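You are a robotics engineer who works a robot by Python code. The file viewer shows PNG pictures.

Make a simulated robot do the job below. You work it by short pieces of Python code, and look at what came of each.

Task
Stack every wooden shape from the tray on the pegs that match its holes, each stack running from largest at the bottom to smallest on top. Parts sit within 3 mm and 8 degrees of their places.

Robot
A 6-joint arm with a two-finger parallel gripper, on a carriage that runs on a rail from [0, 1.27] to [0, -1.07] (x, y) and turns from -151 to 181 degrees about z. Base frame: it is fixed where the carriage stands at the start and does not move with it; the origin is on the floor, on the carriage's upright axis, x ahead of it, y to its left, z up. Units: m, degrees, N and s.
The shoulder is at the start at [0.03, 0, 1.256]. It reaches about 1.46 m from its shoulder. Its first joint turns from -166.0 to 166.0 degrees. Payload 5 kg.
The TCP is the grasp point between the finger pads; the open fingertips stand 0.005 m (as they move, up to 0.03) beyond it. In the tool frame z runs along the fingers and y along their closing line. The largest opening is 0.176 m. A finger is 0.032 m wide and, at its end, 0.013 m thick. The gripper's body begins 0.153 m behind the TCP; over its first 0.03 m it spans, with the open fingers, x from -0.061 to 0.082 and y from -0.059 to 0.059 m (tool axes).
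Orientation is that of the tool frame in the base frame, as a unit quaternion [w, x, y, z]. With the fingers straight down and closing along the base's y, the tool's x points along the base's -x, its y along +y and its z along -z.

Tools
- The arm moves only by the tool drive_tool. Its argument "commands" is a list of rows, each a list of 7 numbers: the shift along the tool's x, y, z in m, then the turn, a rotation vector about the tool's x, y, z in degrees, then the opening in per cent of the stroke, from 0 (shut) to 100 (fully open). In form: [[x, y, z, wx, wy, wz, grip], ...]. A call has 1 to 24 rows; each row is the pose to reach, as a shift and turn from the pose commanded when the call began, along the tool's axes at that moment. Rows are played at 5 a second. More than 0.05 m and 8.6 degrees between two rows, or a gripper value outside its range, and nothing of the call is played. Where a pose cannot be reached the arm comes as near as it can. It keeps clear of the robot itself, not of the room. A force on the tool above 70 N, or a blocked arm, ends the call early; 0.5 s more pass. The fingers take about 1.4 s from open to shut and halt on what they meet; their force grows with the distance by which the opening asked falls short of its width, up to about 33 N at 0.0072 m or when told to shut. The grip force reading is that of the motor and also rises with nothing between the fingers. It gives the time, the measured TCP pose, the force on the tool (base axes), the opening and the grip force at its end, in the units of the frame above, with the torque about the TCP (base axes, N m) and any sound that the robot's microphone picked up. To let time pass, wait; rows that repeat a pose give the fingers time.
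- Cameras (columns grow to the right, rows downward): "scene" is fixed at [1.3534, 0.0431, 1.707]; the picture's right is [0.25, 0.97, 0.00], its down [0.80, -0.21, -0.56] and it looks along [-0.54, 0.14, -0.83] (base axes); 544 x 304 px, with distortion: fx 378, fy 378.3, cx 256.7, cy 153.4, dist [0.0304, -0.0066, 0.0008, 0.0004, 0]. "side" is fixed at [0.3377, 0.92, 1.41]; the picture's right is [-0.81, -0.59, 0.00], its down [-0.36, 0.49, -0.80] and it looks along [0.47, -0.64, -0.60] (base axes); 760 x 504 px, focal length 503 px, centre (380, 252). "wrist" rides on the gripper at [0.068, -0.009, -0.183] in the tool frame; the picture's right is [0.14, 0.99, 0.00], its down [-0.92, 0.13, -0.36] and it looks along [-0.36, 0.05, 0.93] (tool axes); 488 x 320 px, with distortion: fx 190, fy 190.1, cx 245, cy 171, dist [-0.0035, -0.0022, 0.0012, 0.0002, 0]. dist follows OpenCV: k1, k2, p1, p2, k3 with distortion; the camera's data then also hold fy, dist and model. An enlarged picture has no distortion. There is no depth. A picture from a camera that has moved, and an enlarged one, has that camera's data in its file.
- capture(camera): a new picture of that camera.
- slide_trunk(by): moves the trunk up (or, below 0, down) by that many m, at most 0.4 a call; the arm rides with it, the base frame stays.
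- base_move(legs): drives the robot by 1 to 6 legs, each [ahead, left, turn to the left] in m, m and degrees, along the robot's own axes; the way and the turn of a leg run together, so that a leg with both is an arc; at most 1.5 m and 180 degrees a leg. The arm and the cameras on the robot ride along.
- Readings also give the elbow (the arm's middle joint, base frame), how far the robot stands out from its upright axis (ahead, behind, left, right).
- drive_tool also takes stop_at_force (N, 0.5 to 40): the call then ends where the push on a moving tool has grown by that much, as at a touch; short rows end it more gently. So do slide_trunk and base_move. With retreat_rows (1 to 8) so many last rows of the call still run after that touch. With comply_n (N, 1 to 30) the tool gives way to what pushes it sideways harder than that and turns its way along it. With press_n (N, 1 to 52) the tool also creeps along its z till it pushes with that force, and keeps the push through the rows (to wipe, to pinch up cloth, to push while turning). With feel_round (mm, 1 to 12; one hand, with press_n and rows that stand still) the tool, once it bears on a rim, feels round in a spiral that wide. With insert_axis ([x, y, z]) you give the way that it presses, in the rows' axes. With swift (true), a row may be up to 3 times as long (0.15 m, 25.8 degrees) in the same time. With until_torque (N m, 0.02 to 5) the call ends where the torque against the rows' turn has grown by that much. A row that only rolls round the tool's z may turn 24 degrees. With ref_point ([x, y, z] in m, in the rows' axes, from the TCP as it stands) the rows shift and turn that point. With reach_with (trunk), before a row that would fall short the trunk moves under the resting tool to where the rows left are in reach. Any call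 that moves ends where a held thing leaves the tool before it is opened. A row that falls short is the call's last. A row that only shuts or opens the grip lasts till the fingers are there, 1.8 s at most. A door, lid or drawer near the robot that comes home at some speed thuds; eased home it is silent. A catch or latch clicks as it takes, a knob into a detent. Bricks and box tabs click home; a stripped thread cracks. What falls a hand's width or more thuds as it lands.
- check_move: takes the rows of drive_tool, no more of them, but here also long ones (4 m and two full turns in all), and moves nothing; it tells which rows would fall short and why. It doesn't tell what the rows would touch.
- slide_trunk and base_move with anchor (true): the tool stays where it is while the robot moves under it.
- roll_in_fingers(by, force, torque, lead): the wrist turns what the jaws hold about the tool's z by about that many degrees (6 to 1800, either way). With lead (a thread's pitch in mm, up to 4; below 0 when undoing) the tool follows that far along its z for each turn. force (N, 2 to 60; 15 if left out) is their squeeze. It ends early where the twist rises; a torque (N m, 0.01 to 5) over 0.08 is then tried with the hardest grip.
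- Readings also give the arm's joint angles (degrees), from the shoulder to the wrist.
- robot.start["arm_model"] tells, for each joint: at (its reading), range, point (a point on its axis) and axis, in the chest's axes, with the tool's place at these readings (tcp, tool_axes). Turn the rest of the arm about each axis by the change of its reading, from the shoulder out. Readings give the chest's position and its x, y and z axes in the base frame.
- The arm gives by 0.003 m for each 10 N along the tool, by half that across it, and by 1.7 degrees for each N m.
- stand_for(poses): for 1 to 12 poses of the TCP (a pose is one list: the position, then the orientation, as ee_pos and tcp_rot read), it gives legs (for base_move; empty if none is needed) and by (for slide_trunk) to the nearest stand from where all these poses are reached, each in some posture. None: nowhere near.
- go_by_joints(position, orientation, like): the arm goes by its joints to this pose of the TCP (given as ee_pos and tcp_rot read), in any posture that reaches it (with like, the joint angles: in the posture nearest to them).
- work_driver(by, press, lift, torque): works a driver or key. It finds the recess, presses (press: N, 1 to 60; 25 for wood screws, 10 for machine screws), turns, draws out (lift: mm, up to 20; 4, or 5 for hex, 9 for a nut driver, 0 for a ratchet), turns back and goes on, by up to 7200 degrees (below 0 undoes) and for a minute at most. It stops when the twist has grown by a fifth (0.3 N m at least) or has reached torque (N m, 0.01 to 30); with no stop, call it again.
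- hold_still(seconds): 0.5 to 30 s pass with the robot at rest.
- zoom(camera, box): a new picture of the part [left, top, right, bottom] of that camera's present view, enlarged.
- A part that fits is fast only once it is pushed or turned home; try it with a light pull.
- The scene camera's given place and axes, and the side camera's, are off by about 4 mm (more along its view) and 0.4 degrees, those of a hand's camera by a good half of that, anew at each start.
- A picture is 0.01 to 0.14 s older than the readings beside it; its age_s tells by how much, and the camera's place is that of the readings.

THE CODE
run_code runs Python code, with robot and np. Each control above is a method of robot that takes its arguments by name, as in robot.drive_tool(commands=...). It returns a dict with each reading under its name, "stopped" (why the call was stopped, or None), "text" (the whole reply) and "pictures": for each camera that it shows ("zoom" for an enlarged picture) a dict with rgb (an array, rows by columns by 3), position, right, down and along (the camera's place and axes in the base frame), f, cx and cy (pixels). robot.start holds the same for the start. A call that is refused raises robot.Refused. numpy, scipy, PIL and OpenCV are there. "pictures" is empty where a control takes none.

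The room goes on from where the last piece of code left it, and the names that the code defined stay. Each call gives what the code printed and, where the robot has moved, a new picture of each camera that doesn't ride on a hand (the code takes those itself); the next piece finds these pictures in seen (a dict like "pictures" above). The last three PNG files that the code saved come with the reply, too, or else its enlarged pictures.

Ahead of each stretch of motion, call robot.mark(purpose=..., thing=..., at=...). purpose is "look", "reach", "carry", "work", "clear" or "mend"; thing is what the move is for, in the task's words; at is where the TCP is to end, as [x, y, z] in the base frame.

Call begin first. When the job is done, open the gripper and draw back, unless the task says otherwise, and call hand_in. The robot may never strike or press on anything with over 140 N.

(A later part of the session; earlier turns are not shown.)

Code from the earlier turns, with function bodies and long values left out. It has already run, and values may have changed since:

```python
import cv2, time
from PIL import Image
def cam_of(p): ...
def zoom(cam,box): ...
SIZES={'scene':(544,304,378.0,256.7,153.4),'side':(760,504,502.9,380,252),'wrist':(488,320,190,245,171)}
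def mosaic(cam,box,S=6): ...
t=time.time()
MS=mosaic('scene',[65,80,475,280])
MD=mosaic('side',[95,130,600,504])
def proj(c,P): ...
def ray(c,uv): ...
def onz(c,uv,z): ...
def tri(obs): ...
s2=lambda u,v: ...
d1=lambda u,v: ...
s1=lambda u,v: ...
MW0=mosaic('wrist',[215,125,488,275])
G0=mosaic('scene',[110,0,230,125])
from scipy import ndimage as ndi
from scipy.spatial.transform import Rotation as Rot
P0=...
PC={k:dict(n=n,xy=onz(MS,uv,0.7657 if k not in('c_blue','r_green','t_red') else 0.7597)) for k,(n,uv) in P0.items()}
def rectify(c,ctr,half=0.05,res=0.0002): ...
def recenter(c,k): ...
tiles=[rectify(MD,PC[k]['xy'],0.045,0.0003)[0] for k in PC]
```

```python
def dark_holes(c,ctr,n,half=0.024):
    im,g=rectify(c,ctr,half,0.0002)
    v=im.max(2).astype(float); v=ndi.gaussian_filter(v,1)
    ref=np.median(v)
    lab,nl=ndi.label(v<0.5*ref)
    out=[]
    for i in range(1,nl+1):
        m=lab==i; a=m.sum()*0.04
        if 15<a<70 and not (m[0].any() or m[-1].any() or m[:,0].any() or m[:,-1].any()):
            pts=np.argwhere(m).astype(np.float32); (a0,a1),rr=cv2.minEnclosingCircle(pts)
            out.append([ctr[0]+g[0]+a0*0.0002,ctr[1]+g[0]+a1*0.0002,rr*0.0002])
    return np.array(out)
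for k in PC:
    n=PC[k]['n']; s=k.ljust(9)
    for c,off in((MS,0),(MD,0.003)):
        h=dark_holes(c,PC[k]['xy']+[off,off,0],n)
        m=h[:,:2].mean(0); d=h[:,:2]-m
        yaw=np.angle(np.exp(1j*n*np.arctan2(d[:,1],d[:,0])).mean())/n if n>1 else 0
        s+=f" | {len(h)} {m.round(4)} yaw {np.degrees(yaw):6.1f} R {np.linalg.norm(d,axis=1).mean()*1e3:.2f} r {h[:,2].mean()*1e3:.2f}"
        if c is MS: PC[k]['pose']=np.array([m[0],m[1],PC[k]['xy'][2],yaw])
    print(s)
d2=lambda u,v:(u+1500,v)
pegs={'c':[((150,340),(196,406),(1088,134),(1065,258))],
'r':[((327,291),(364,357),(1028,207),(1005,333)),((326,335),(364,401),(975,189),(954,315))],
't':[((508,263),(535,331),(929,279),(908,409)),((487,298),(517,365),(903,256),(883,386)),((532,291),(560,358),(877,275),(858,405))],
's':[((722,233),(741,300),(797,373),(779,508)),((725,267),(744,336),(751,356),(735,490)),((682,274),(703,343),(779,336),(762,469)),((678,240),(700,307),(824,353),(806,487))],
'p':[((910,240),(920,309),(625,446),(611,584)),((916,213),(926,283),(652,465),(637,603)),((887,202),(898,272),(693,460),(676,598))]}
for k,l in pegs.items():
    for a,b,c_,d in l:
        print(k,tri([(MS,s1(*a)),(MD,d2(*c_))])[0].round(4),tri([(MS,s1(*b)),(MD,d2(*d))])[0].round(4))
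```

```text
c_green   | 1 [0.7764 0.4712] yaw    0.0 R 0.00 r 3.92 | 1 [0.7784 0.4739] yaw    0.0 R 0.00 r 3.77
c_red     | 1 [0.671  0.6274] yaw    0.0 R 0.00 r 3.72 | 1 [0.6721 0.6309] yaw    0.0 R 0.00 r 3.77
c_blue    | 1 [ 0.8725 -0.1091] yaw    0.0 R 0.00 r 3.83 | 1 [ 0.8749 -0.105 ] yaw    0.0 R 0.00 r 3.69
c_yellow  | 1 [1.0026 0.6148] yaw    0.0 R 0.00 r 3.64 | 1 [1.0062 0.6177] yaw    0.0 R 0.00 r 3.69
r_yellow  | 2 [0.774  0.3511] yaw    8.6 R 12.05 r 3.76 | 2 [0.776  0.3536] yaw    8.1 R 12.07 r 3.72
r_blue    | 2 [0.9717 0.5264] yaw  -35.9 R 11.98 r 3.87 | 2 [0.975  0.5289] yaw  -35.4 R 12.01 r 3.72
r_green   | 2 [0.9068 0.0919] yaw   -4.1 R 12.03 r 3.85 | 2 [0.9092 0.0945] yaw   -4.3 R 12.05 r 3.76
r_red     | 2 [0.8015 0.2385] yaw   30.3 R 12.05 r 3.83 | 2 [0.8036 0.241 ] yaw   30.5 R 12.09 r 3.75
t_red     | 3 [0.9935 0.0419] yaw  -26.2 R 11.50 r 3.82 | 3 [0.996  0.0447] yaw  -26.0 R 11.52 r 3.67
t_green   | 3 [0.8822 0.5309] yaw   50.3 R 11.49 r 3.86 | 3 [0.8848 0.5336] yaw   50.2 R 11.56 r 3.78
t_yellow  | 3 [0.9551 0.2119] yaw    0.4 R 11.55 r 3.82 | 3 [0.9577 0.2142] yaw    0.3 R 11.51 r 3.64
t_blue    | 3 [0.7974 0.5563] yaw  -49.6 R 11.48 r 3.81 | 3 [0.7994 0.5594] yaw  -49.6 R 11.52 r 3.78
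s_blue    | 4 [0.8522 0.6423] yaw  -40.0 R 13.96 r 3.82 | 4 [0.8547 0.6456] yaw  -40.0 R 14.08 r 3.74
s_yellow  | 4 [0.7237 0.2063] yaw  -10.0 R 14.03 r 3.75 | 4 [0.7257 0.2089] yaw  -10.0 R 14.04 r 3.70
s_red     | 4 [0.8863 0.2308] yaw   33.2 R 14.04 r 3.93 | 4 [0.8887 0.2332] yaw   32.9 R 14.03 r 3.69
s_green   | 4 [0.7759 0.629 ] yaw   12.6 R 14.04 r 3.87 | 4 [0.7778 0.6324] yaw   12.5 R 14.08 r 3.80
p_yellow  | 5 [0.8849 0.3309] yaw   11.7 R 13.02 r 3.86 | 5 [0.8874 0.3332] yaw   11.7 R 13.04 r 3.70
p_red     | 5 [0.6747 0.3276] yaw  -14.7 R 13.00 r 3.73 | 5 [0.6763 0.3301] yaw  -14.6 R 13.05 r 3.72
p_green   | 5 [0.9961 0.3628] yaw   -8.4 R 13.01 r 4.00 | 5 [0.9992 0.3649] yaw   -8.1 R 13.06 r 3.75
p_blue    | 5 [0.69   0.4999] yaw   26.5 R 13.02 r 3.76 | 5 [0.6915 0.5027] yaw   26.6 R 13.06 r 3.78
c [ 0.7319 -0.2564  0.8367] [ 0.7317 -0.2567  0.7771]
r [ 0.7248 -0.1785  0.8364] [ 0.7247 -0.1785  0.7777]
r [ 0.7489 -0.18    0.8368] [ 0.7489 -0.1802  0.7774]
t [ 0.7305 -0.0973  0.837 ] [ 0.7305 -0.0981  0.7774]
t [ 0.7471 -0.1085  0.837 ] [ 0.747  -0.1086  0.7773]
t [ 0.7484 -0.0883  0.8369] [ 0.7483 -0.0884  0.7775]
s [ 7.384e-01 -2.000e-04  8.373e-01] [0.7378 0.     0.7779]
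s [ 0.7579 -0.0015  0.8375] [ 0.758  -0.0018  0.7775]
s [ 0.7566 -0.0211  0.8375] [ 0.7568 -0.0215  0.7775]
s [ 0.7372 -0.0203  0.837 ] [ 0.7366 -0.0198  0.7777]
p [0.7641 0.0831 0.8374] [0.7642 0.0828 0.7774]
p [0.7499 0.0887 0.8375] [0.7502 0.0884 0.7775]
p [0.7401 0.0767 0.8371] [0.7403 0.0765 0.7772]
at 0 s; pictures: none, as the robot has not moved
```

```python
RH={1:0,2:0.012,3:0.0115,4:0.014,5:0.013}
KEYS=list(PC); RANK={k:i%4 for i,k in enumerate(KEYS)}
def Rz(a): return np.array([[np.cos(a),-np.sin(a),0],[np.sin(a),np.cos(a),0],[0,0,1]])
def q2R(q): return Rot.from_quat([q[1],q[2],q[3],q[0]]).as_matrix()
def R2q(R): q=Rot.from_matrix(R).as_quat(); return [q[3],q[0],q[1],q[2]]
def poly(n,sz,e=0):
    a,b=sz[0]-e,sz[1]-e
    if n==1: ang=np.arange(48)*2*np.pi/48; off=np.full(48,a)
    elif n==2: ang=np.arange(4)*np.pi/2; off=np.array([a,b,a,b])
    elif n==3: ang=np.arange(6)*np.pi/3; off=np.array([b,a]*3)
    elif n==4: ang=np.pi/4+np.arange(4)*np.pi/2; off=np.full(4,a)
    else: ang=np.pi/5+np.arange(5)*2*np.pi/5; off=np.full(5,a)
    N=np.stack([np.cos(ang),np.sin(ang)],1); N0=np.roll(N,1,0); o0=np.roll(off,1)
    det=N0[:,0]*N[:,1]-N0[:,1]*N[:,0]
    V=np.stack([(o0*N[:,1]-off*N0[:,1])/det,(off*N0[:,0]-o0*N[:,0])/det],1)
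    return V,N
def size0(k):
    n=PC[k]['n']; r=RANK[k]
    return np.array({1:[0.0295-0.004*r,0],2:[0.0345-0.004*r,0.022-0.0035*r],3:[0.0195-0.0025*r,0.0335-0.004*r],4:[0.029-0.004*r,0],5:[0.026-0.003*r,0]}[n])
BEV=0.0007
def piece_samples(n,sz,th,rh=0.00375,ch=0.001):
    # local frame: origin top centre. returns P,T,D(outward),rho,kind (0 top,1 bottom,2 hole)
    V,N=poly(n,sz,BEV); V2=np.roll(V,-1,0)
    P=[];D=[]
    for i in range(len(V)):
        ts=[0.5] if n==1 else ([0.35,0.5,0.65] if (n==3 and i%2==0) else np.linspace(0.1,0.9,14))
        for t in ts: P.append(V[i]*(1-t)+V2[i]*t); D.append(N[i])
    P=np.array(P);D=np.array(D);m=len(P)
    a=np.arange(16)*np.pi/8; U=np.stack([np.cos(a),np.sin(a)],1)
    H=np.vstack([RH[n]*np.array([np.cos(j*2*np.pi/n),np.sin(j*2*np.pi/n)])+rh*U for j in range(n)]); HD=np.vstack([-U]*n)
    PP=np.vstack([np.c_[P,np.full(m,-BEV)],np.c_[P,np.full(m,-th+BEV)],np.c_[H,np.full(len(H),-ch)]])
    DD=np.c_[np.vstack([D,D,HD]),np.zeros(len(PP))]; TT=np.c_[-DD[:,1],DD[:,0],DD[:,2]]
    kind=np.r_[np.zeros(m),np.ones(m),np.full(len(H),2)].astype(int)
    return PP,TT,DD,np.where(kind<2,BEV,0),kind
def edge_pred(c,P,T,D,rho,sgn=None):
    v=P-c['pos']; m=np.cross(T,v); m/=np.linalg.norm(m,axis=1,keepdims=True)
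    if sgn is None: sgn=np.sign((m*D).sum(1))
    m=m*sgn[:,None]
    return proj(c,P+rho[:,None]*m),m,sgn
def img_normal(c,P,T,m):
    p=proj(c,P); t=proj(c,P+1e-4*T)-p; nn=np.stack([-t[:,1],t[:,0]],1); nn/=np.linalg.norm(nn,axis=1,keepdims=True)
    return nn*np.sign(((proj(c,P+1e-4*m)-p)*nn).sum(1))[:,None]
def profile(c,p,nn,w,step=0.5):
    s=np.arange(-w-3,w+3+1e-6,step)
    uv=(p[:,None,:]+s[None,:,None]*nn[:,None,:]).astype(np.float32)
    if 'fimg' not in c: c['fimg']=cv2.GaussianBlur(c['img'].astype(np.float32),(0,0),0.7)
    pr=cv2.remap(c['fimg'],uv[...,0],uv[...,1],cv2.INTER_LINEAR)
    H,W=c['img'].shape[:2]
    ok=(uv[...,0].min(1)>12)&(uv[...,1].min(1)>12)&(uv[...,0].max(1)<W-12)&(uv[...,1].max(1)<H-12)
    return s,pr,ok
def iscol(rgb,col):
    r,g,b=[rgb[...,i].astype(float) for i in range(3)]
    if col=='red': return (r>1.6*g)&(r>1.45*b)&(r>45)&(g<1.35*b+6)
    if col=='green': return (g>1.2*r)&(g>1.25*b)&(g>28)
    if col=='blue': return (b>1.35*r)&(b>1.15*g)&(b>35)
    if col=='yellow': return (r>2.3*b)&(g>1.8*b)&(g>0.62*r)&(r>85)
    if col=='peg': return (r<135)&(r>1.1*g)&(g<90)
def find_edges(c,p,nn,w,col):
    s,pr,ok=profile(c,p,nn,w)
    g=np.linalg.norm(ndi.gaussian_filter1d(pr,1.5,axis=1,order=1),axis=2)
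    gg=g*(np.abs(s)<=w)*(1-0.3*(s/w)**2)
    i=np.clip(gg.argmax(1),6,len(s)-7); r=np.arange(len(p))
    a,b,d=g[r,i-1],g[r,i],g[r,i+1]
    off=s[i]+0.5*np.clip(0.5*(a-d)/(a-2*b+d-1e-9),-1,1)
    ok&=(b>=a)&(b>=d)&(b>2.5)&iscol(pr[r,i-5],col)
    return p+off[:,None]*nn,ok,pr[r,i-5],pr[r,i+5]
def piece_obs(c,k,t,R,sz,th,wmm,rh=0.00375,ch=0.001):
    P,T,D,rho,kind=piece_samples(PC[k]['n'],sz,th,rh,ch)
    P=P@R.T+t;T=T@R.T;D=D@R.T
    v=c['pos']-P; v/=np.linalg.norm(v,axis=1,keepdims=True); fac=(v*D).sum(1)/(v@R[:,2])
    vis=np.where(kind==0,fac<-0.0,np.where(kind==1,fac>0.0,fac>-0.75))
    p,m,sgn=edge_pred(c,P,T,D,rho); nn=img_normal(c,P,T,m)
    w=max(2.5,wmm*1e-3*c['f']/((t-c['pos'])@c['R'][2]))
    e,ok,ci,co=find_edges(c,p,nn,w,k[2:])
    ok&=(~iscol(co,k[2:]))|(co.max(1)<0.6*ci.max(1))|(k[2:]=='yellow')
    idx=np.where(ok&vis)[0]
    return dict(idx=idx,e=e[idx],n=nn[idx],sgn=sgn[idx],kind=kind[idx],p=p[idx])
# board: x,y,ztop(tip),yaw,pitch,radius,height
PEGYAW={1:0,2:0,3:np.pi,4:np.pi/4,5:np.pi}
def peg_xy(B):
    L=[]
    for n in range(1,6):
        for j in range(n):
            a=PEGYAW[n]+j*2*np.pi/n; L.append([RH[n]*np.cos(a),(n-3)*B[4]+RH[n]*np.sin(a),0])
    return np.array(L)@Rz(B[3]).T+B[:3]
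B=np.array([0.7420,-0.0981,0.840,np.radians(-3.65),0.0,0.0032,0.0625])
print(np.linalg.norm(np.diff(np.array([[.7318,-.2565],[.7368,-.1793],[.742,-.0982],[.7474,-.0108],[.753,.0761]]),axis=0),axis=1))
Image.fromarray(cv2.resize(MD['img'][230:520,2200:2460],None,fx=4,fy=4,interpolation=cv2.INTER_CUBIC)).save('a.png')
```

```text
[0.07736175 0.08126654 0.08756666 0.08708025]
at 0 s; pictures: a.png
```

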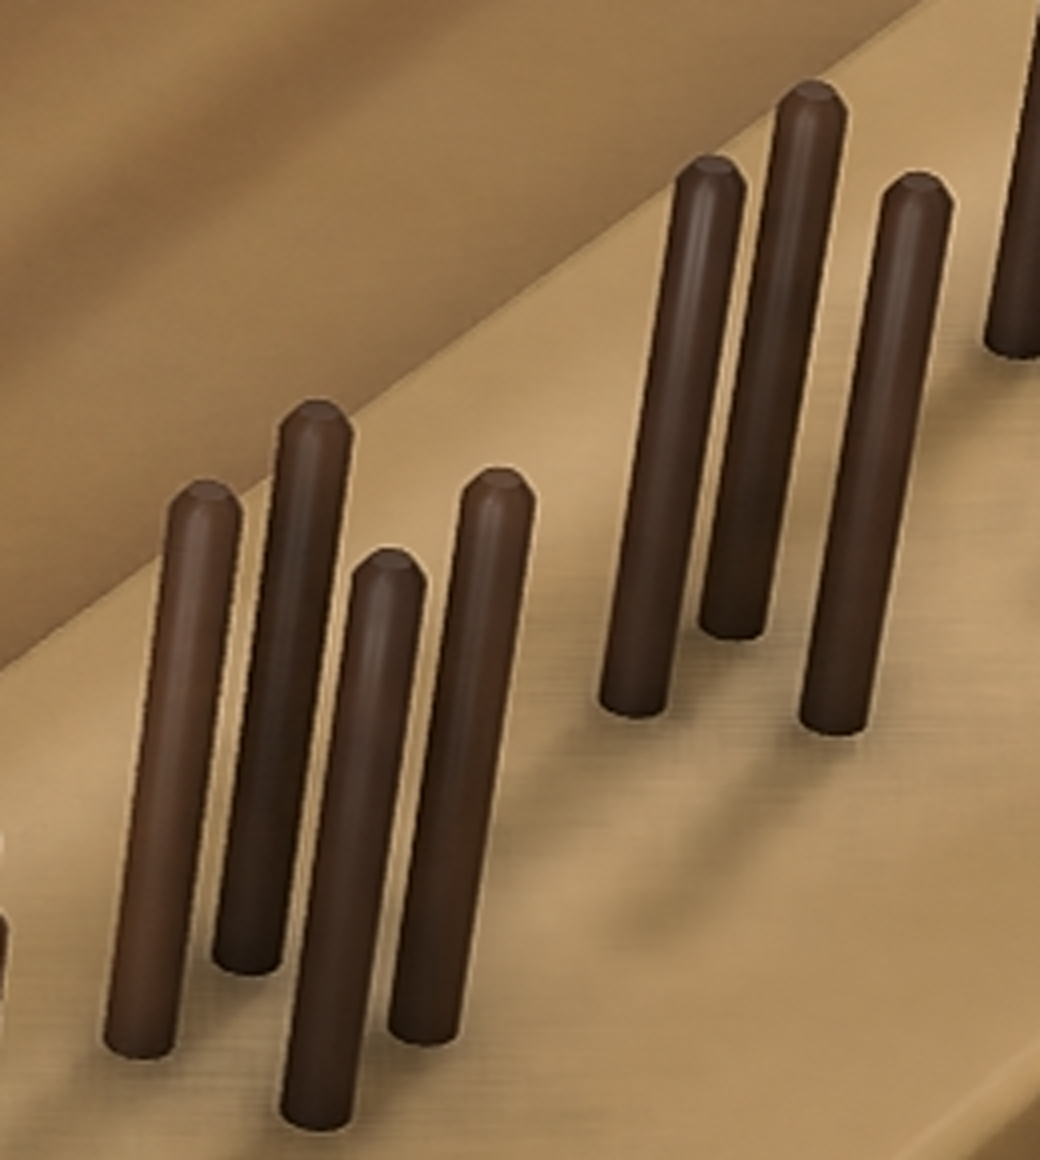

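```python
import copy
TABLE3=('c_blue','r_green','t_red')
Rt=q2R(MW0['tcp'][1]); WC_pos=Rt.T@(MW0['pos']-MW0['tcp'][0]); WC_R=MW0['R']@Rt
print(WC_pos,WC_R)
X={'scene':np.zeros(6),'side':np.zeros(6),'wrist':np.zeros(6),'lev':np.array([0.7662,0.7602]),'th':np.array([0.014]),'hole':np.array([0.0038,0.001]),
 'B':np.array([0.7420,-0.0981,0.839,np.radians(-3.65)]),'Bs':np.array([-0.1586,-0.0813,0.0876,0.1746]),'peg':np.array([0.0034,0.061,0.0017])}
for k in KEYS: X['p_'+k]=PC[k]['pose'][[0,1,3]]+[0.0012,0.0014,0]; X['s_'+k]=size0(k)
MS['name']='scene';MD['name']='side';MW0['name']='wrist'
def cal(c,X):
    d=X[c['name']]; o=dict(c)
    if 'fimg' not in c: c['fimg']=cv2.GaussianBlur(c['img'].astype(np.float32),(0,0),0.7); o['fimg']=c['fimg']
    o['pos']=c['pos']+c['R'].T@d[:3]; o['R']=Rot.from_rotvec(d[3:]).as_matrix()@c['R']
    if c.get('id') in X:
        e=X[c['id']]; dR=Rot.from_rotvec(e[3:]).as_matrix(); o['pos']=c['tcp'][0]+e[:3]+dR@(o['pos']-c['tcp'][0]); o['R']=o['R']@dR.T
    return o
def group_xy(X,n):
    s=np.r_[X['Bs'][:2],0,X['Bs'][2:]]; return X['B'][:3]+Rz(X['B'][3])@[0,s[n-1],0]
def peg_xy(X):
    return np.array([group_xy(X,n)+RH[n]*Rz(X['B'][3]+PEGYAW[n]+j*2*np.pi/n)[:,0] for n in range(1,6) for j in range(n)])
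PEGN=np.array([n for n in range(1,6) for j in range(n)])
def peg_samples(c,X):
    r,h,rt=X['peg']; P=[];T=[];D=[];rho=[];pid=[]; ez=np.array([0,0,1.])
    tips=peg_xy(X); u=c['pos']-tips; u[:,2]=0; u/=np.linalg.norm(u,axis=1,keepdims=True); w=np.cross(ez,u); o=np.ones(15); E=np.tile(ez,(15,1))
    for s in(-1,1):
        for d in np.linspace(0.005,0.057,10): P.append(tips-d*ez);T.append(E);D.append(s*w);rho.append(r*o)
    for a in(-0.5,0,0.5):
        dd=np.cos(a)*u+np.sin(a)*w; tt=np.cross(ez,dd)
        P.append(tips-h*ez+r*dd);T.append(tt);D.append(dd);rho.append(0*o)
        P.append(tips-rt*dd);T.append(tt);D.append(-dd);rho.append(0*o)
    return np.vstack(P),np.vstack(T),np.vstack(D),np.hstack(rho)
def peg_obs(c,X,wmm,groups=(1,2,3,4,5)):
    P,T,D,rho=peg_samples(c,X); p,m,sgn=edge_pred(c,P,T,D,rho); nn=img_normal(c,P,T,m)
    w=max(2.5,wmm*1e-3*c['f']/np.median((P-c['pos'])@c['R'][2]))
    e,ok,ci,co=find_edges(c,p,nn,w,'peg')
    ok&=co.sum(1)>ci.sum(1)*1.4+20
    ok&=np.isin(np.tile(PEGN,len(P)//15),groups)&((P-c['pos'])@c['R'][2]>0.05)
    v=c['pos']-P; el=v[:,2]/np.linalg.norm(v,axis=1)
    ok&=~((rho==0)&(P[:,2]>X['B'][2]-0.001)&(el>0.8))
    idx=np.where(ok)[0]; return dict(idx=idx,e=e[idx],n=nn[idx],sgn=sgn[idx],p=p[idx])
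def ppose(X,k):
    p=X['p_'+k]; return np.array([p[0],p[1],X['lev'][int(k in TABLE3)]]),Rz(p[2])
def res_one(c,k,o,X):
    if k=='pegs': P,T,D,rho=peg_samples(c,X)
    else:
        P,T,D,rho,_=piece_samples(PC[k]['n'],X['s_'+k],X['th'][0],*X['hole']); t,R=ppose(X,k); P=P@R.T+t;T=T@R.T
    i=o['idx']; p,_,_=edge_pred(c,P[i],T[i],None,rho[i],o['sgn'])
    return ((p-o['e'])*o['n']).sum(1)
PRIOR={'scene':(np.zeros(6),np.r_[.003,.003,.005,[np.radians(.3)]*3]),'side':(np.zeros(6),np.r_[.003,.003,.005,[np.radians(.3)]*3]),'wrist':(np.zeros(6),np.r_[.002,.002,.003,[np.radians(.2)]*3])}
def BA(X,obs,iters=4,sig=1.0,fixed=()):
    names=[n for n in X if n not in fixed]; off=dict(zip(names,np.cumsum([0]+[len(X[n]) for n in names]))); N=sum(len(X[n]) for n in names)
    for it in range(iters):
        H=np.eye(N)*1e2; g=np.zeros(N); allr=[]
        for c,k,o in obs:
            if len(o['idx'])<6: continue
            dep=[c['name']]+([c['id']] if c.get('id') in X else [])+(['B','Bs','peg'] if k=='pegs' else ['p_'+k,'s_'+k,'th','hole','lev'])
            r0=res_one(cal(c,X),k,o,X); J=[];ii=[]
            for n in dep:
                if n in fixed: continue
                for j in range(len(X[n])):
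                    X[n][j]+=1e-6; J.append((res_one(cal(c,X),k,o,X)-r0)/1e-6); X[n][j]-=1e-6; ii.append(off[n]+j)
            J=np.array(J).T; sc=max(0.5,1.5*np.median(np.abs(r0))); w=1/(1+(r0/sc)**2)/(2*sig)**2
            H[np.ix_(ii,ii)]+=J.T@(J*w[:,None]); g[ii]+=J.T@(w*r0); allr.append(r0)
        for n,(m,s) in PRIOR.items():
            if n in names: ii=off[n]+np.arange(len(m)); H[ii,ii]+=1/s**2; g[ii]+=(X[n]-m)/s**2
        d=-np.linalg.solve(H,g)
        for n in names: X[n]=X[n]+d[off[n]:off[n]+len(X[n])]
    sd=np.sqrt(np.diag(np.linalg.inv(H))); allr=np.hstack(allr)
    return {n:sd[off[n]:off[n]+len(X[n])] for n in names},np.median(np.abs(allr)),len(allr)
# init camera offsets
X['scene'][:3]=MS['R']@[0.0012,0.0014,0]; X['side'][:3]=MD['R']@[-0.0012,-0.0014,0]
def collect(c,X,w,keys,pegs=True):
    cc=cal(c,X); L=[(c,k,piece_obs(cc,k,*ppose(X,k),X['s_'+k],X['th'][0],w,*X['hole'])) for k in keys if (ppose(X,k)[0]-cc['pos'])@cc['R'][2]>0.05]
    if pegs: L.append((c,'pegs',peg_obs(cc,X,w)))
    return L
t=time.time()
for w in(3,2,1,1):
    obs=collect(MS,X,w,KEYS)+collect(MD,X,w,KEYS); sd,m,nobs=BA(X,obs,3); print(w,m,nobs,time.time()-t)
np.set_printoptions(suppress=True,linewidth=160)
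for n in X:
    if n[:2] not in('p_','s_'): print(n,X[n].round(4),sd[n].round(4))
for k in KEYS: print(k,X['p_'+k][:2].round(4),np.degrees(X['p_'+k][2]).round(1),(X['s_'+k]*1e3).round(1))
def draw(c,obs,X):
    im=c['img'].copy()
    for cc,k,o in obs:
        if cc is c and len(o['idx']):
            r=res_one(cal(c,X),k,o,X)
            for e,ri in zip(o['e'],r): cv2.circle(im,(int(round(e[0])),int(round(e[1]))),1,(0,255,255) if abs(ri)<1 else (255,0,255),-1)
    return im
Image.fromarray(draw(MS,obs,X)[100:1100,100:1700]).save('a.png')
```

```text
[ 0.0691 -0.0098 -0.1829] [[ 0.13663334  0.99062113  0.00104817]
 [-0.92298606  0.12768876 -0.36303212]
 [-0.35976113  0.04863484  0.93177604]]
3 0.12070643173604491 4148 1.0977091789245605
2 0.1158110918526813 4325 2.008866310119629
1 0.10404241183527108 4146 2.8193199634552
1 0.10288163941688674 4154 3.6347460746765137
scene [-0.0004 -0.     -0.0002 -0.0028 -0.0031  0.003 ] [0.0027 0.0026 0.003  0.0011 0.0014 0.0021]
side [-0.0003  0.0002 -0.0004 -0.0022 -0.0017  0.0031] [0.0027 0.0026 0.003  0.0006 0.002  0.0016]
wrist [0. 0. 0. 0. 0. 0.] [0.002  0.002  0.003  0.0035 0.0035 0.0035]
lev [0.771 0.765] [0.0029 0.0029]
th [0.0127] [0.0001]
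hole [0.0038 0.0009] [0.     0.0001]
B [ 0.7413 -0.0954  0.8432 -0.0617] [0.0029 0.0026 0.003  0.0025]
Bs [-0.158 -0.081  0.087  0.174] [0.0004 0.0002 0.0002 0.0004]
peg [0.0034 0.061  0.0019] [0.     0.0007 0.001 ]
c_green [0.7754 0.4742] 0.1 [29.8  0. ]
c_red [0.6693 0.6305] 0.1 [25.8  0. ]
c_blue [ 0.8733 -0.1047] 0.1 [21.9  0. ]
c_yellow [1.001  0.6181] 0.0 [17.9  0. ]
r_yellow [0.7733 0.3543] 8.3 [35.4 22.4]
r_blue [0.9705 0.5296] -35.4 [30.8 18.8]
r_green [0.9068 0.0954] -4.0 [26.4 15.5]
r_red [0.8012 0.2418] 30.5 [21.9 11.9]
t_red [0.9933 0.0458] -26.1 [21.2 34. ]
t_green [0.881  0.5341] 50.3 [18.6 29.9]
t_yellow [0.9546 0.2153] 0.3 [16.1 25.9]
t_blue [0.796  0.5596] -49.4 [13.7 21.9]
s_blue [0.8506 0.6456] -39.9 [29.9  0. ]
s_yellow [0.7237 0.2095] -9.8 [26.2  0. ]
s_red [0.8858 0.2342] 33.3 [22.4  0. ]
s_green [0.7743 0.6323] 12.7 [19.  0.]
p_yellow [0.8842 0.3341] 11.8 [27.  0.]
p_red [0.6742 0.3306] -14.5 [24.2  0. ]
p_green [0.9951 0.3659] -8.2 [21.3  0. ]
p_blue [0.6889 0.5029] 26.7 [18.5  0. ]
at 0 s; pictures: a.png
```

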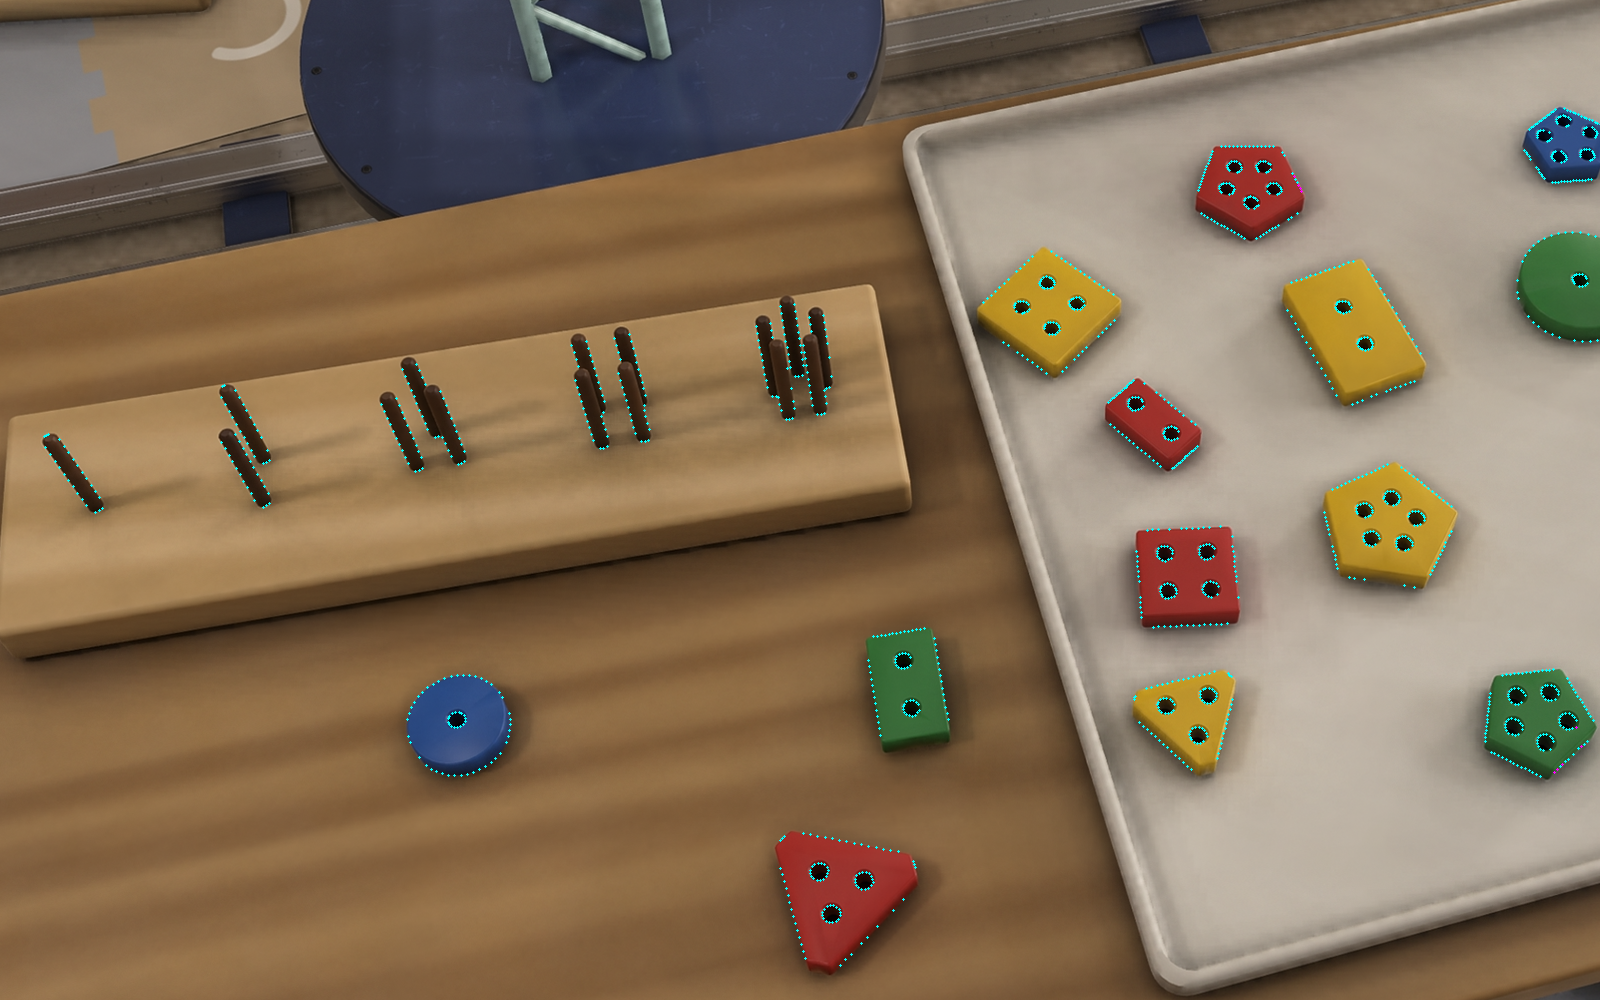

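```python
MW0['id']='v0'; X['v0']=np.zeros(6); VP=(np.zeros(6),np.r_[[.0005]*3,[np.radians(.15)]*3]); PRIOR['v0']=VP
for k,uv in(('c_blue',(436,519)),('t_red',(645,727)),('c_green',(1566,500)),('p_red',(1409,285))):
    print(k,proj(MW0,ppose(X,k)[0]-[0,0,.001]).round(1),uv)
wk=['c_blue','t_red','c_green','p_red','s_yellow','r_yellow','r_blue','c_yellow']
for w in(5,3,2,1):
    obs=collect(MS,X,1,KEYS)+collect(MD,X,1,KEYS)+collect(MW0,X,w,wk,w<3); sd,m,nobs=BA(X,obs,4); print(w,m,nobs)
OBS=obs
for n in X:
    if n[:2] not in('p_','s_'): print(n,X[n].round(4),sd[n].round(4))
Image.fromarray(draw(MW0,obs,X)).save('a.png')
im,g=rectify(cal(MS,X),[0.85,0.2,0.770],0.56,0.0007); Image.fromarray(im[330:1290]).save('b.png')
cs,cd=cal(MS,X),cal(MD,X)
print('tray corners',[tri([(cs,s2(*a)),(cd,d1(*b))])[0].round(4) for a,b in(((66,236),(1606,328)),((968,46),(918,1181)),((1425,768),(88,568)),((322,1078),(893,38)))])
print('table',tri([(cs,s1(79,199)),(cd,d2(1460,370))]),tri([(cs,s2(1495,870)),(cd,d1(7,573))]))
```

```text
c_blue [436.  513.7] (436, 519)
t_red [646.1 720.7] (645, 727)
c_green [1566.3  491.5] (1566, 500)
p_red [1409.8  277.4] (1409, 285)
5 0.10877973544896315 4485
3 0.10640698059578957 4640
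2 0.10898805570790013 4782
1 0.10574118512945206 4759
scene [-0.0003  0.0002 -0.0001 -0.0029 -0.0033  0.0026] [0.002  0.002  0.0022 0.001  0.0011 0.0016]
side [-0.001   0.0002 -0.0002 -0.0023 -0.0021  0.0028] [0.0023 0.0019 0.0024 0.0005 0.0015 0.0012]
wrist [-0.0001 -0.0003 -0.0005 -0.0022 -0.0006  0.0014] [0.0016 0.0017 0.0021 0.0021 0.0021 0.0024]
lev [0.7711 0.7651] [0.0021 0.0021]
th [0.0127] [0.0001]
hole [0.0038 0.0009] [0.     0.0001]
B [ 0.7414 -0.095   0.8432 -0.0622] [0.0017 0.0016 0.0022 0.0019]
Bs [-0.158  -0.081   0.087   0.1739] [0.0003 0.0002 0.0002 0.0003]
peg [0.0034 0.061  0.0019] [0.     0.0007 0.001 ]
v0 [-0.     -0.      0.     -0.0001  0.0011  0.0009] [0.0005 0.0005 0.0005 0.0021 0.0021 0.0022]
tray corners [array([0.6009, 0.1689, 0.7704]), array([0.5918, 0.6932, 0.7689]), array([1.0569, 0.7013, 0.7681]), array([1.0679, 0.1733, 0.7682])]
table (array([ 0.57140205, -0.317138  ,  0.75136745]), [np.float64(0.0001992900769888313), np.float64(0.00019929007698898468)]) (array([1.10403675, 0.71766534, 0.7491816 ]), [np.float64(0.0004023287785092482), np.float64(0.00040232877850924234)])
at 0 s; pictures: a.png, b.png
```

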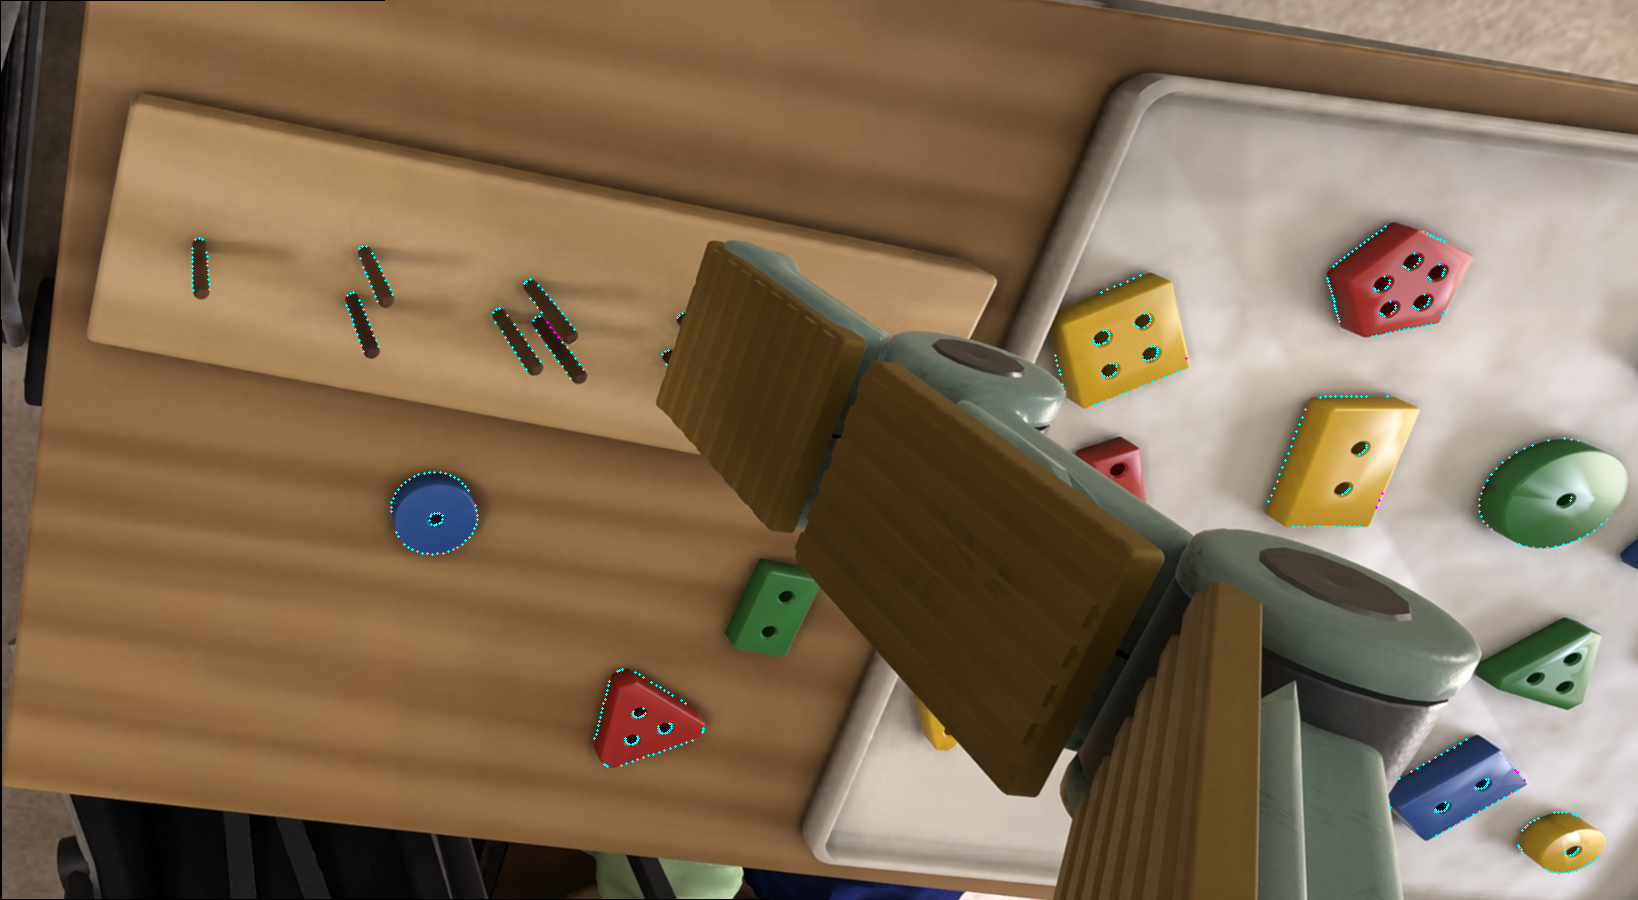

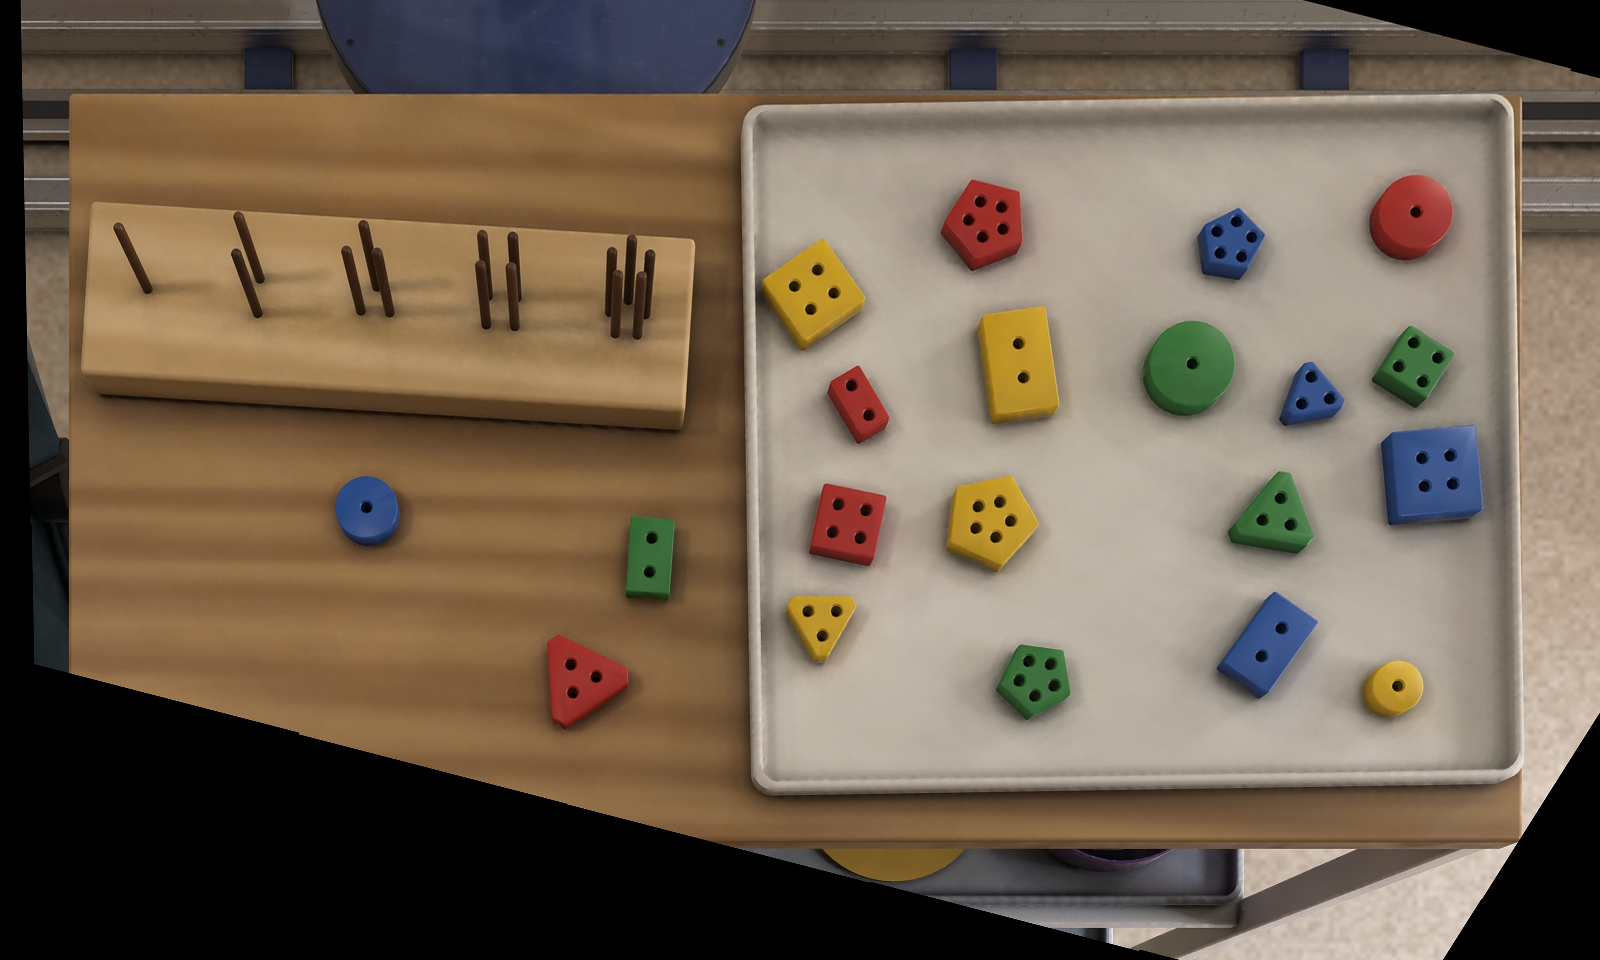

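```python
R0=np.diag([-1.,1,-1])
def Rtool(psi): return Rz(np.radians(psi))@R0
def yaw_of(R): M=R@R0.T; return np.degrees(np.arctan2(M[1,0]-M[0,1],M[0,0]+M[1,1]))
ST=dict(p=np.array(robot.start['ee_pos'],float),R=Rtool(0),w=0.176,last=robot.start)
def rounded(pts,rad):
    pts=[np.array(p,float) for p in pts]; out=[pts[0]]
    for i in range(1,len(pts)-1):
        a,b,c=pts[i-1],pts[i],pts[i+1]; la,lc=np.linalg.norm(a-b),np.linalg.norm(c-b)
        ra,rc=rad[i-1]; ra=min(ra,la*(1 if i==1 else .5)); rc=min(rc,lc*(1 if i==len(pts)-2 else .5))
        A=b+(a-b)/max(la,1e-9)*ra; C=b+(c-b)/max(lc,1e-9)*rc
        for t in np.linspace(0,1,25): out.append((1-t)**2*A+2*t*(1-t)*b+t*t*C)
    out.append(pts[-1]); out=np.array(out); s=np.r_[0,np.cumsum(np.linalg.norm(np.diff(out,axis=0),axis=1))]
    ss=np.linspace(0,s[-1],400); return np.stack([np.interp(ss,s,out[:,j]) for j in range(3)],1),ss
def plan(pts,R1,w1,rad=(),turn=(0,1),gripw=(0,1),vmax=0.235,acc=0.35,dec=0.3):
    # turn, gripw: stretch of the way (metres from start, metres before the end if negative) on which they happen
    P,s=rounded([ST['p']]+list(pts),rad); L=s[-1]
    def frac(win):
        a=win[0]; b=L+win[1] if win[1]<=0 else L
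        u=np.clip((s-a)/max(b-a,1e-6),0,1); return 0.5*u+0.5*u*u*(3-2*u)
    ft,fg=frac(turn),frac(gripw)
    rv=np.degrees(Rot.from_matrix(ST['R'].T@R1).as_rotvec()); ds=s[1]
    dang=np.abs(np.gradient(ft,ds))*np.linalg.norm(rv)
    kap=np.linalg.norm(np.gradient(np.gradient(ndi.gaussian_filter1d(P,3,axis=0,mode='nearest'),ds,axis=0),ds,axis=0),axis=1); kap[:12]=0;kap[-12:]=0
    v=np.minimum(np.minimum(vmax,40/np.maximum(dang,1e-6)),np.sqrt(0.8/np.maximum(kap,1e-6))); v[0]=v[-1]=0.004
    for i in range(1,len(v)): v[i]=min(v[i],np.sqrt(v[i-1]**2+2*acc*ds))
    for i in range(len(v)-2,-1,-1): v[i]=min(v[i],np.sqrt(v[i+1]**2+2*dec*ds))
    t=np.r_[0,np.cumsum(2*ds/(v[1:]+v[:-1]))]; n=max(1,int(np.ceil(t[-1]/0.2)))
    out=[]
    for ti in np.linspace(0,t[-1],n+1)[1:]:
        p=np.array([np.interp(ti,t,P[:,j]) for j in range(3)])
        out.append((p,ST['R']@Rot.from_rotvec(np.radians(rv*np.interp(ti,t,ft))).as_matrix(),ST['w']+(w1-ST['w'])*np.interp(ti,t,fg)))
    return out
def to_rows(poses):
    return [[float(x) for x in np.r_[ST['R'].T@(p-ST['p']),np.degrees(Rot.from_matrix(ST['R'].T@R).as_rotvec()),np.clip(w/0.176*100,0,100)]] for p,R,w in poses]
def show(r,tag=''):
    R=q2R(r['tcp_rot']); e=np.degrees(Rot.from_matrix(R@ST['R'].T).as_rotvec())
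    print(tag,'t',r['time_s'],'pos',r['ee_pos'],'err mm',((np.array(r['ee_pos'])-ST['p'])*1e3).round(1),'rot err',e.round(2),'F',r['ft_force'],'M',r['moment'],'w',r['gripper_width'],'ff',r['finger_force'],'stop',r['stopped'],*[l for l in r['text'].split('\n') if 'sound' in l.lower() or 'short' in l.lower() or 'heard' in l.lower()])
def play(poses,tag='',**kw):
    assert len(poses)<=24,len(poses)
    r=robot.drive_tool(commands=to_rows(poses),**kw); ST['last']=r
    ST['p'],ST['R'],ST['w']=poses[-1][0].copy(),poses[-1][1].copy(),poses[-1][2]
    show(r,tag)
    if r['stopped']: ST['p']=np.array(r['ee_pos'],float); print(r['text'])
    return r
PSI=np.degrees(X['B'][3])-90
ps=[list(np.r_[X['p_'+k][:2],0.785])+list(R2q(Rtool(-90))) for k in('c_yellow','s_blue','t_red','c_red','r_blue')]+[list(group_xy(X,n)+[0,0,0.05])+list(R2q(Rtool(PSI))) for n in(1,5)]
print(robot.stand_for(poses=[[float(x) for x in p] for p in ps]))
```

```text
{'stopped': None, 'text': 'legs: [[0.0001, 0.2996, 0.0]]\nby: -0.1', 'legs': [[0.0001, 0.2996, 0.0]], 'by': -0.1, 'pictures': {}}
at 0 s; pictures: scene, side
```

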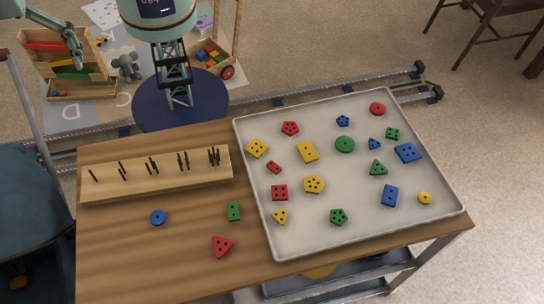

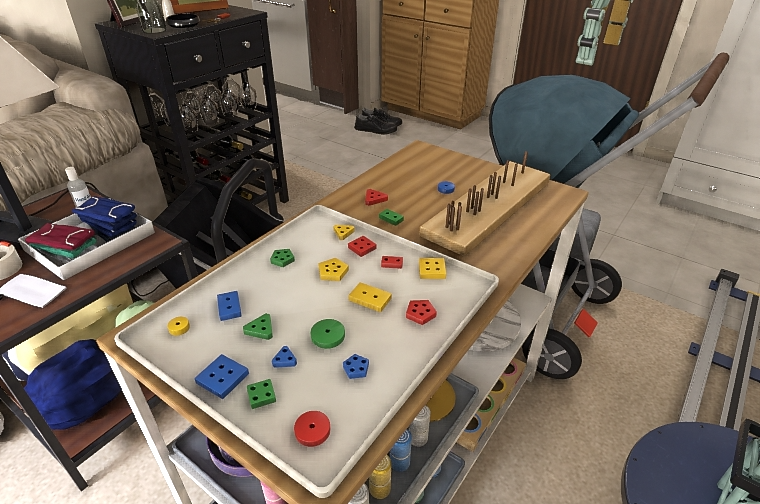

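```python
c_s=cam_of(robot.start['pictures']['scene']); c_d=cam_of(robot.start['pictures']['side']); c_w=cam_of(robot.start['pictures']['wrist'])
nrm=np.cross(ray(c_w,(175,0)),ray(c_w,(205,130)))
for uv in((690,100),(640,138)):
    d=ray(c_d,uv); print('stroller rod',c_d['pos']+d*((c_w['pos']-c_d['pos'])@nrm)/(d@nrm))
robot.mark(purpose='reach',thing='largest round wooden shape (green)',at=[float(X['p_c_green'][0]),float(X['p_c_green'][1]),0.79])
r=robot.base_move(legs=[[0,0.3,0]]); print(r['text']); ST['last']=r
print(r['pictures'].keys())
ST['p']=np.array(r['ee_pos'],float)
for k in('c_yellow','s_blue','t_red'):
    print(k,robot.check_move(commands=to_rows([(np.r_[X['p_'+k][:2],0.785],Rtool(-90),0.07),(group_xy(X,1)-[0,0,0.03],Rtool(PSI),0.07)]))['text'])
```

```text
stroller rod [ 0.4301285  -0.39292263  0.9975374 ]
stroller rod [ 0.50514357 -0.39788957  0.88367409]
time_s: 2.3
ee_pos: [0.6241, 0.0256, 1.1008]
tcp_rot: [0.0, -0.001, 1.0, -0.001]
ft_force: [0.1, 0.7, -0.2]
moment: [-0.02, -0.01, 0.04]
gripper_width: 0.176
finger_force: 0.0
joint angles: [24.9, 29.3, 0.0, 117.1, -0.1, 33.6, -24.8]
elbow: [0.3528, 0.1494, 1.7997]
trunk travel left (down, up): [-0.223, 0.127]
robot x, y, heading: [0.0012, 0.2978, -0.0]
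stands out: [0.694, 0.247, 1.201, 1.6]
chest position: [0.0002, 0.2996, 1.2564]
chest axes: [[1.0, 0.0011, 0.0], [-0.0011, 1.0, -0.0001], [0.0, 0.0001, 1.0]]
dict_keys([])
c_yellow every row is in reach
s_blue every row is in reach
t_red every row is in reach
at 2 s; pictures: scene, side
```

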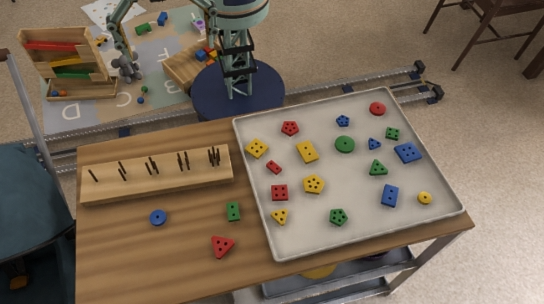

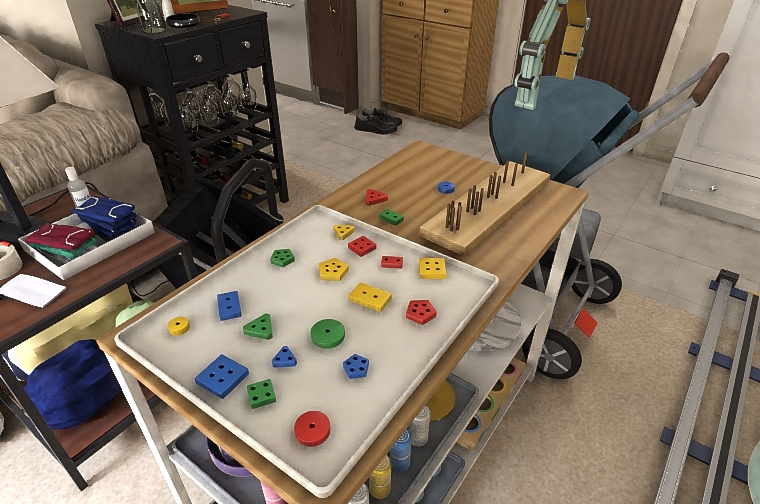

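```python
VIEWS=[MW0]
def wview(box,S=6):
    c=mosaic('wrist',box,S); c['name']='wrist'; c['id']='v%d'%len(VIEWS); r=ST['last']; c['tcp']=(np.array(r['ee_pos']),np.array(r['tcp_rot'])); c['cmd']=(ST['p'].copy(),ST['R'].copy())
    VIEWS.append(c); Rt=q2R(c['tcp'][1]); print(c['id'],'cam in tool',(Rt.T@(c['pos']-c['tcp'][0])).round(4),np.degrees(Rot.from_matrix((c['R']@Rt).T@WC_R).as_rotvec()).round(2))
    return c
W1=wview([70,100,470,280],4); print(W1['pos'],W1['R'])
X[W1['id']]=np.zeros(6); VP=(np.zeros(6),np.r_[[.0007]*3,[np.radians(.15)]*3]); PRIOR[W1['id']]=VP;PRIOR['v0']=VP
for w in(4,2,1):
    o1=collect(W1,X,w,KEYS,w<3); sd,m,nobs=BA(X,OBS+o1,3); print(w,m,nobs)
for n in X:
    if n[:2] not in('p_','s_'): print(n,X[n].round(4),sd[n].round(4))
Image.fromarray(draw(W1,o1,X)).save('a.png')
GS=mosaic('scene',[100,10,230,80]);GS['name']='scene'; GD=mosaic('side',[490,10,616,120]);GD['name']='side'
Image.fromarray(GS['img']).resize((1560,840)).save('b.png');Image.fromarray(GD['img']).resize((1512,1320)).save('c.png')
```

```text
v1 cam in tool [ 0.0677 -0.0112 -0.1831] [-0.13  0.05 -0.1 ]
[0.5564 0.0146 1.2839] [[-0.14027737  0.99011197 -0.00073526]
 [ 0.92281336  0.13101166  0.36228641]
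 [ 0.35880044  0.05014208 -0.93206653]]
4 0.1211608926514977 6004
2 0.11428323157042994 6279
1 0.11325617076540521 6215
scene [ 0.      0.0002 -0.0001 -0.003  -0.003   0.003 ] [0.0019 0.0019 0.0021 0.0008 0.0011 0.0014]
side [-0.0003  0.0005 -0.0005 -0.0024 -0.0016  0.0031] [0.0021 0.0019 0.0022 0.0005 0.0014 0.0011]
wrist [-0.0002 -0.0001 -0.0004 -0.0021 -0.0002  0.0013] [0.0016 0.0016 0.002  0.0017 0.0017 0.002 ]
lev [0.771 0.765] [0.0021 0.0021]
th [0.0127] [0.0001]
hole [0.0038 0.0009] [0.     0.0001]
B [ 0.7414 -0.095   0.8432 -0.0617] [0.0017 0.0016 0.0022 0.0017]
Bs [-0.158  -0.081   0.087   0.1739] [0.0003 0.0002 0.0002 0.0003]
peg [0.0034 0.061  0.0019] [0.     0.0007 0.001 ]
v0 [-0.0002  0.      0.      0.0003  0.0014  0.0017] [0.0006 0.0006 0.0006 0.0017 0.0017 0.0017]
v1 [ 0.0002 -0.     -0.     -0.0005 -0.0002 -0.0009] [0.0006 0.0005 0.0006 0.0017 0.0017 0.0017]
at 2 s; pictures: a.png, b.png, c.png
```

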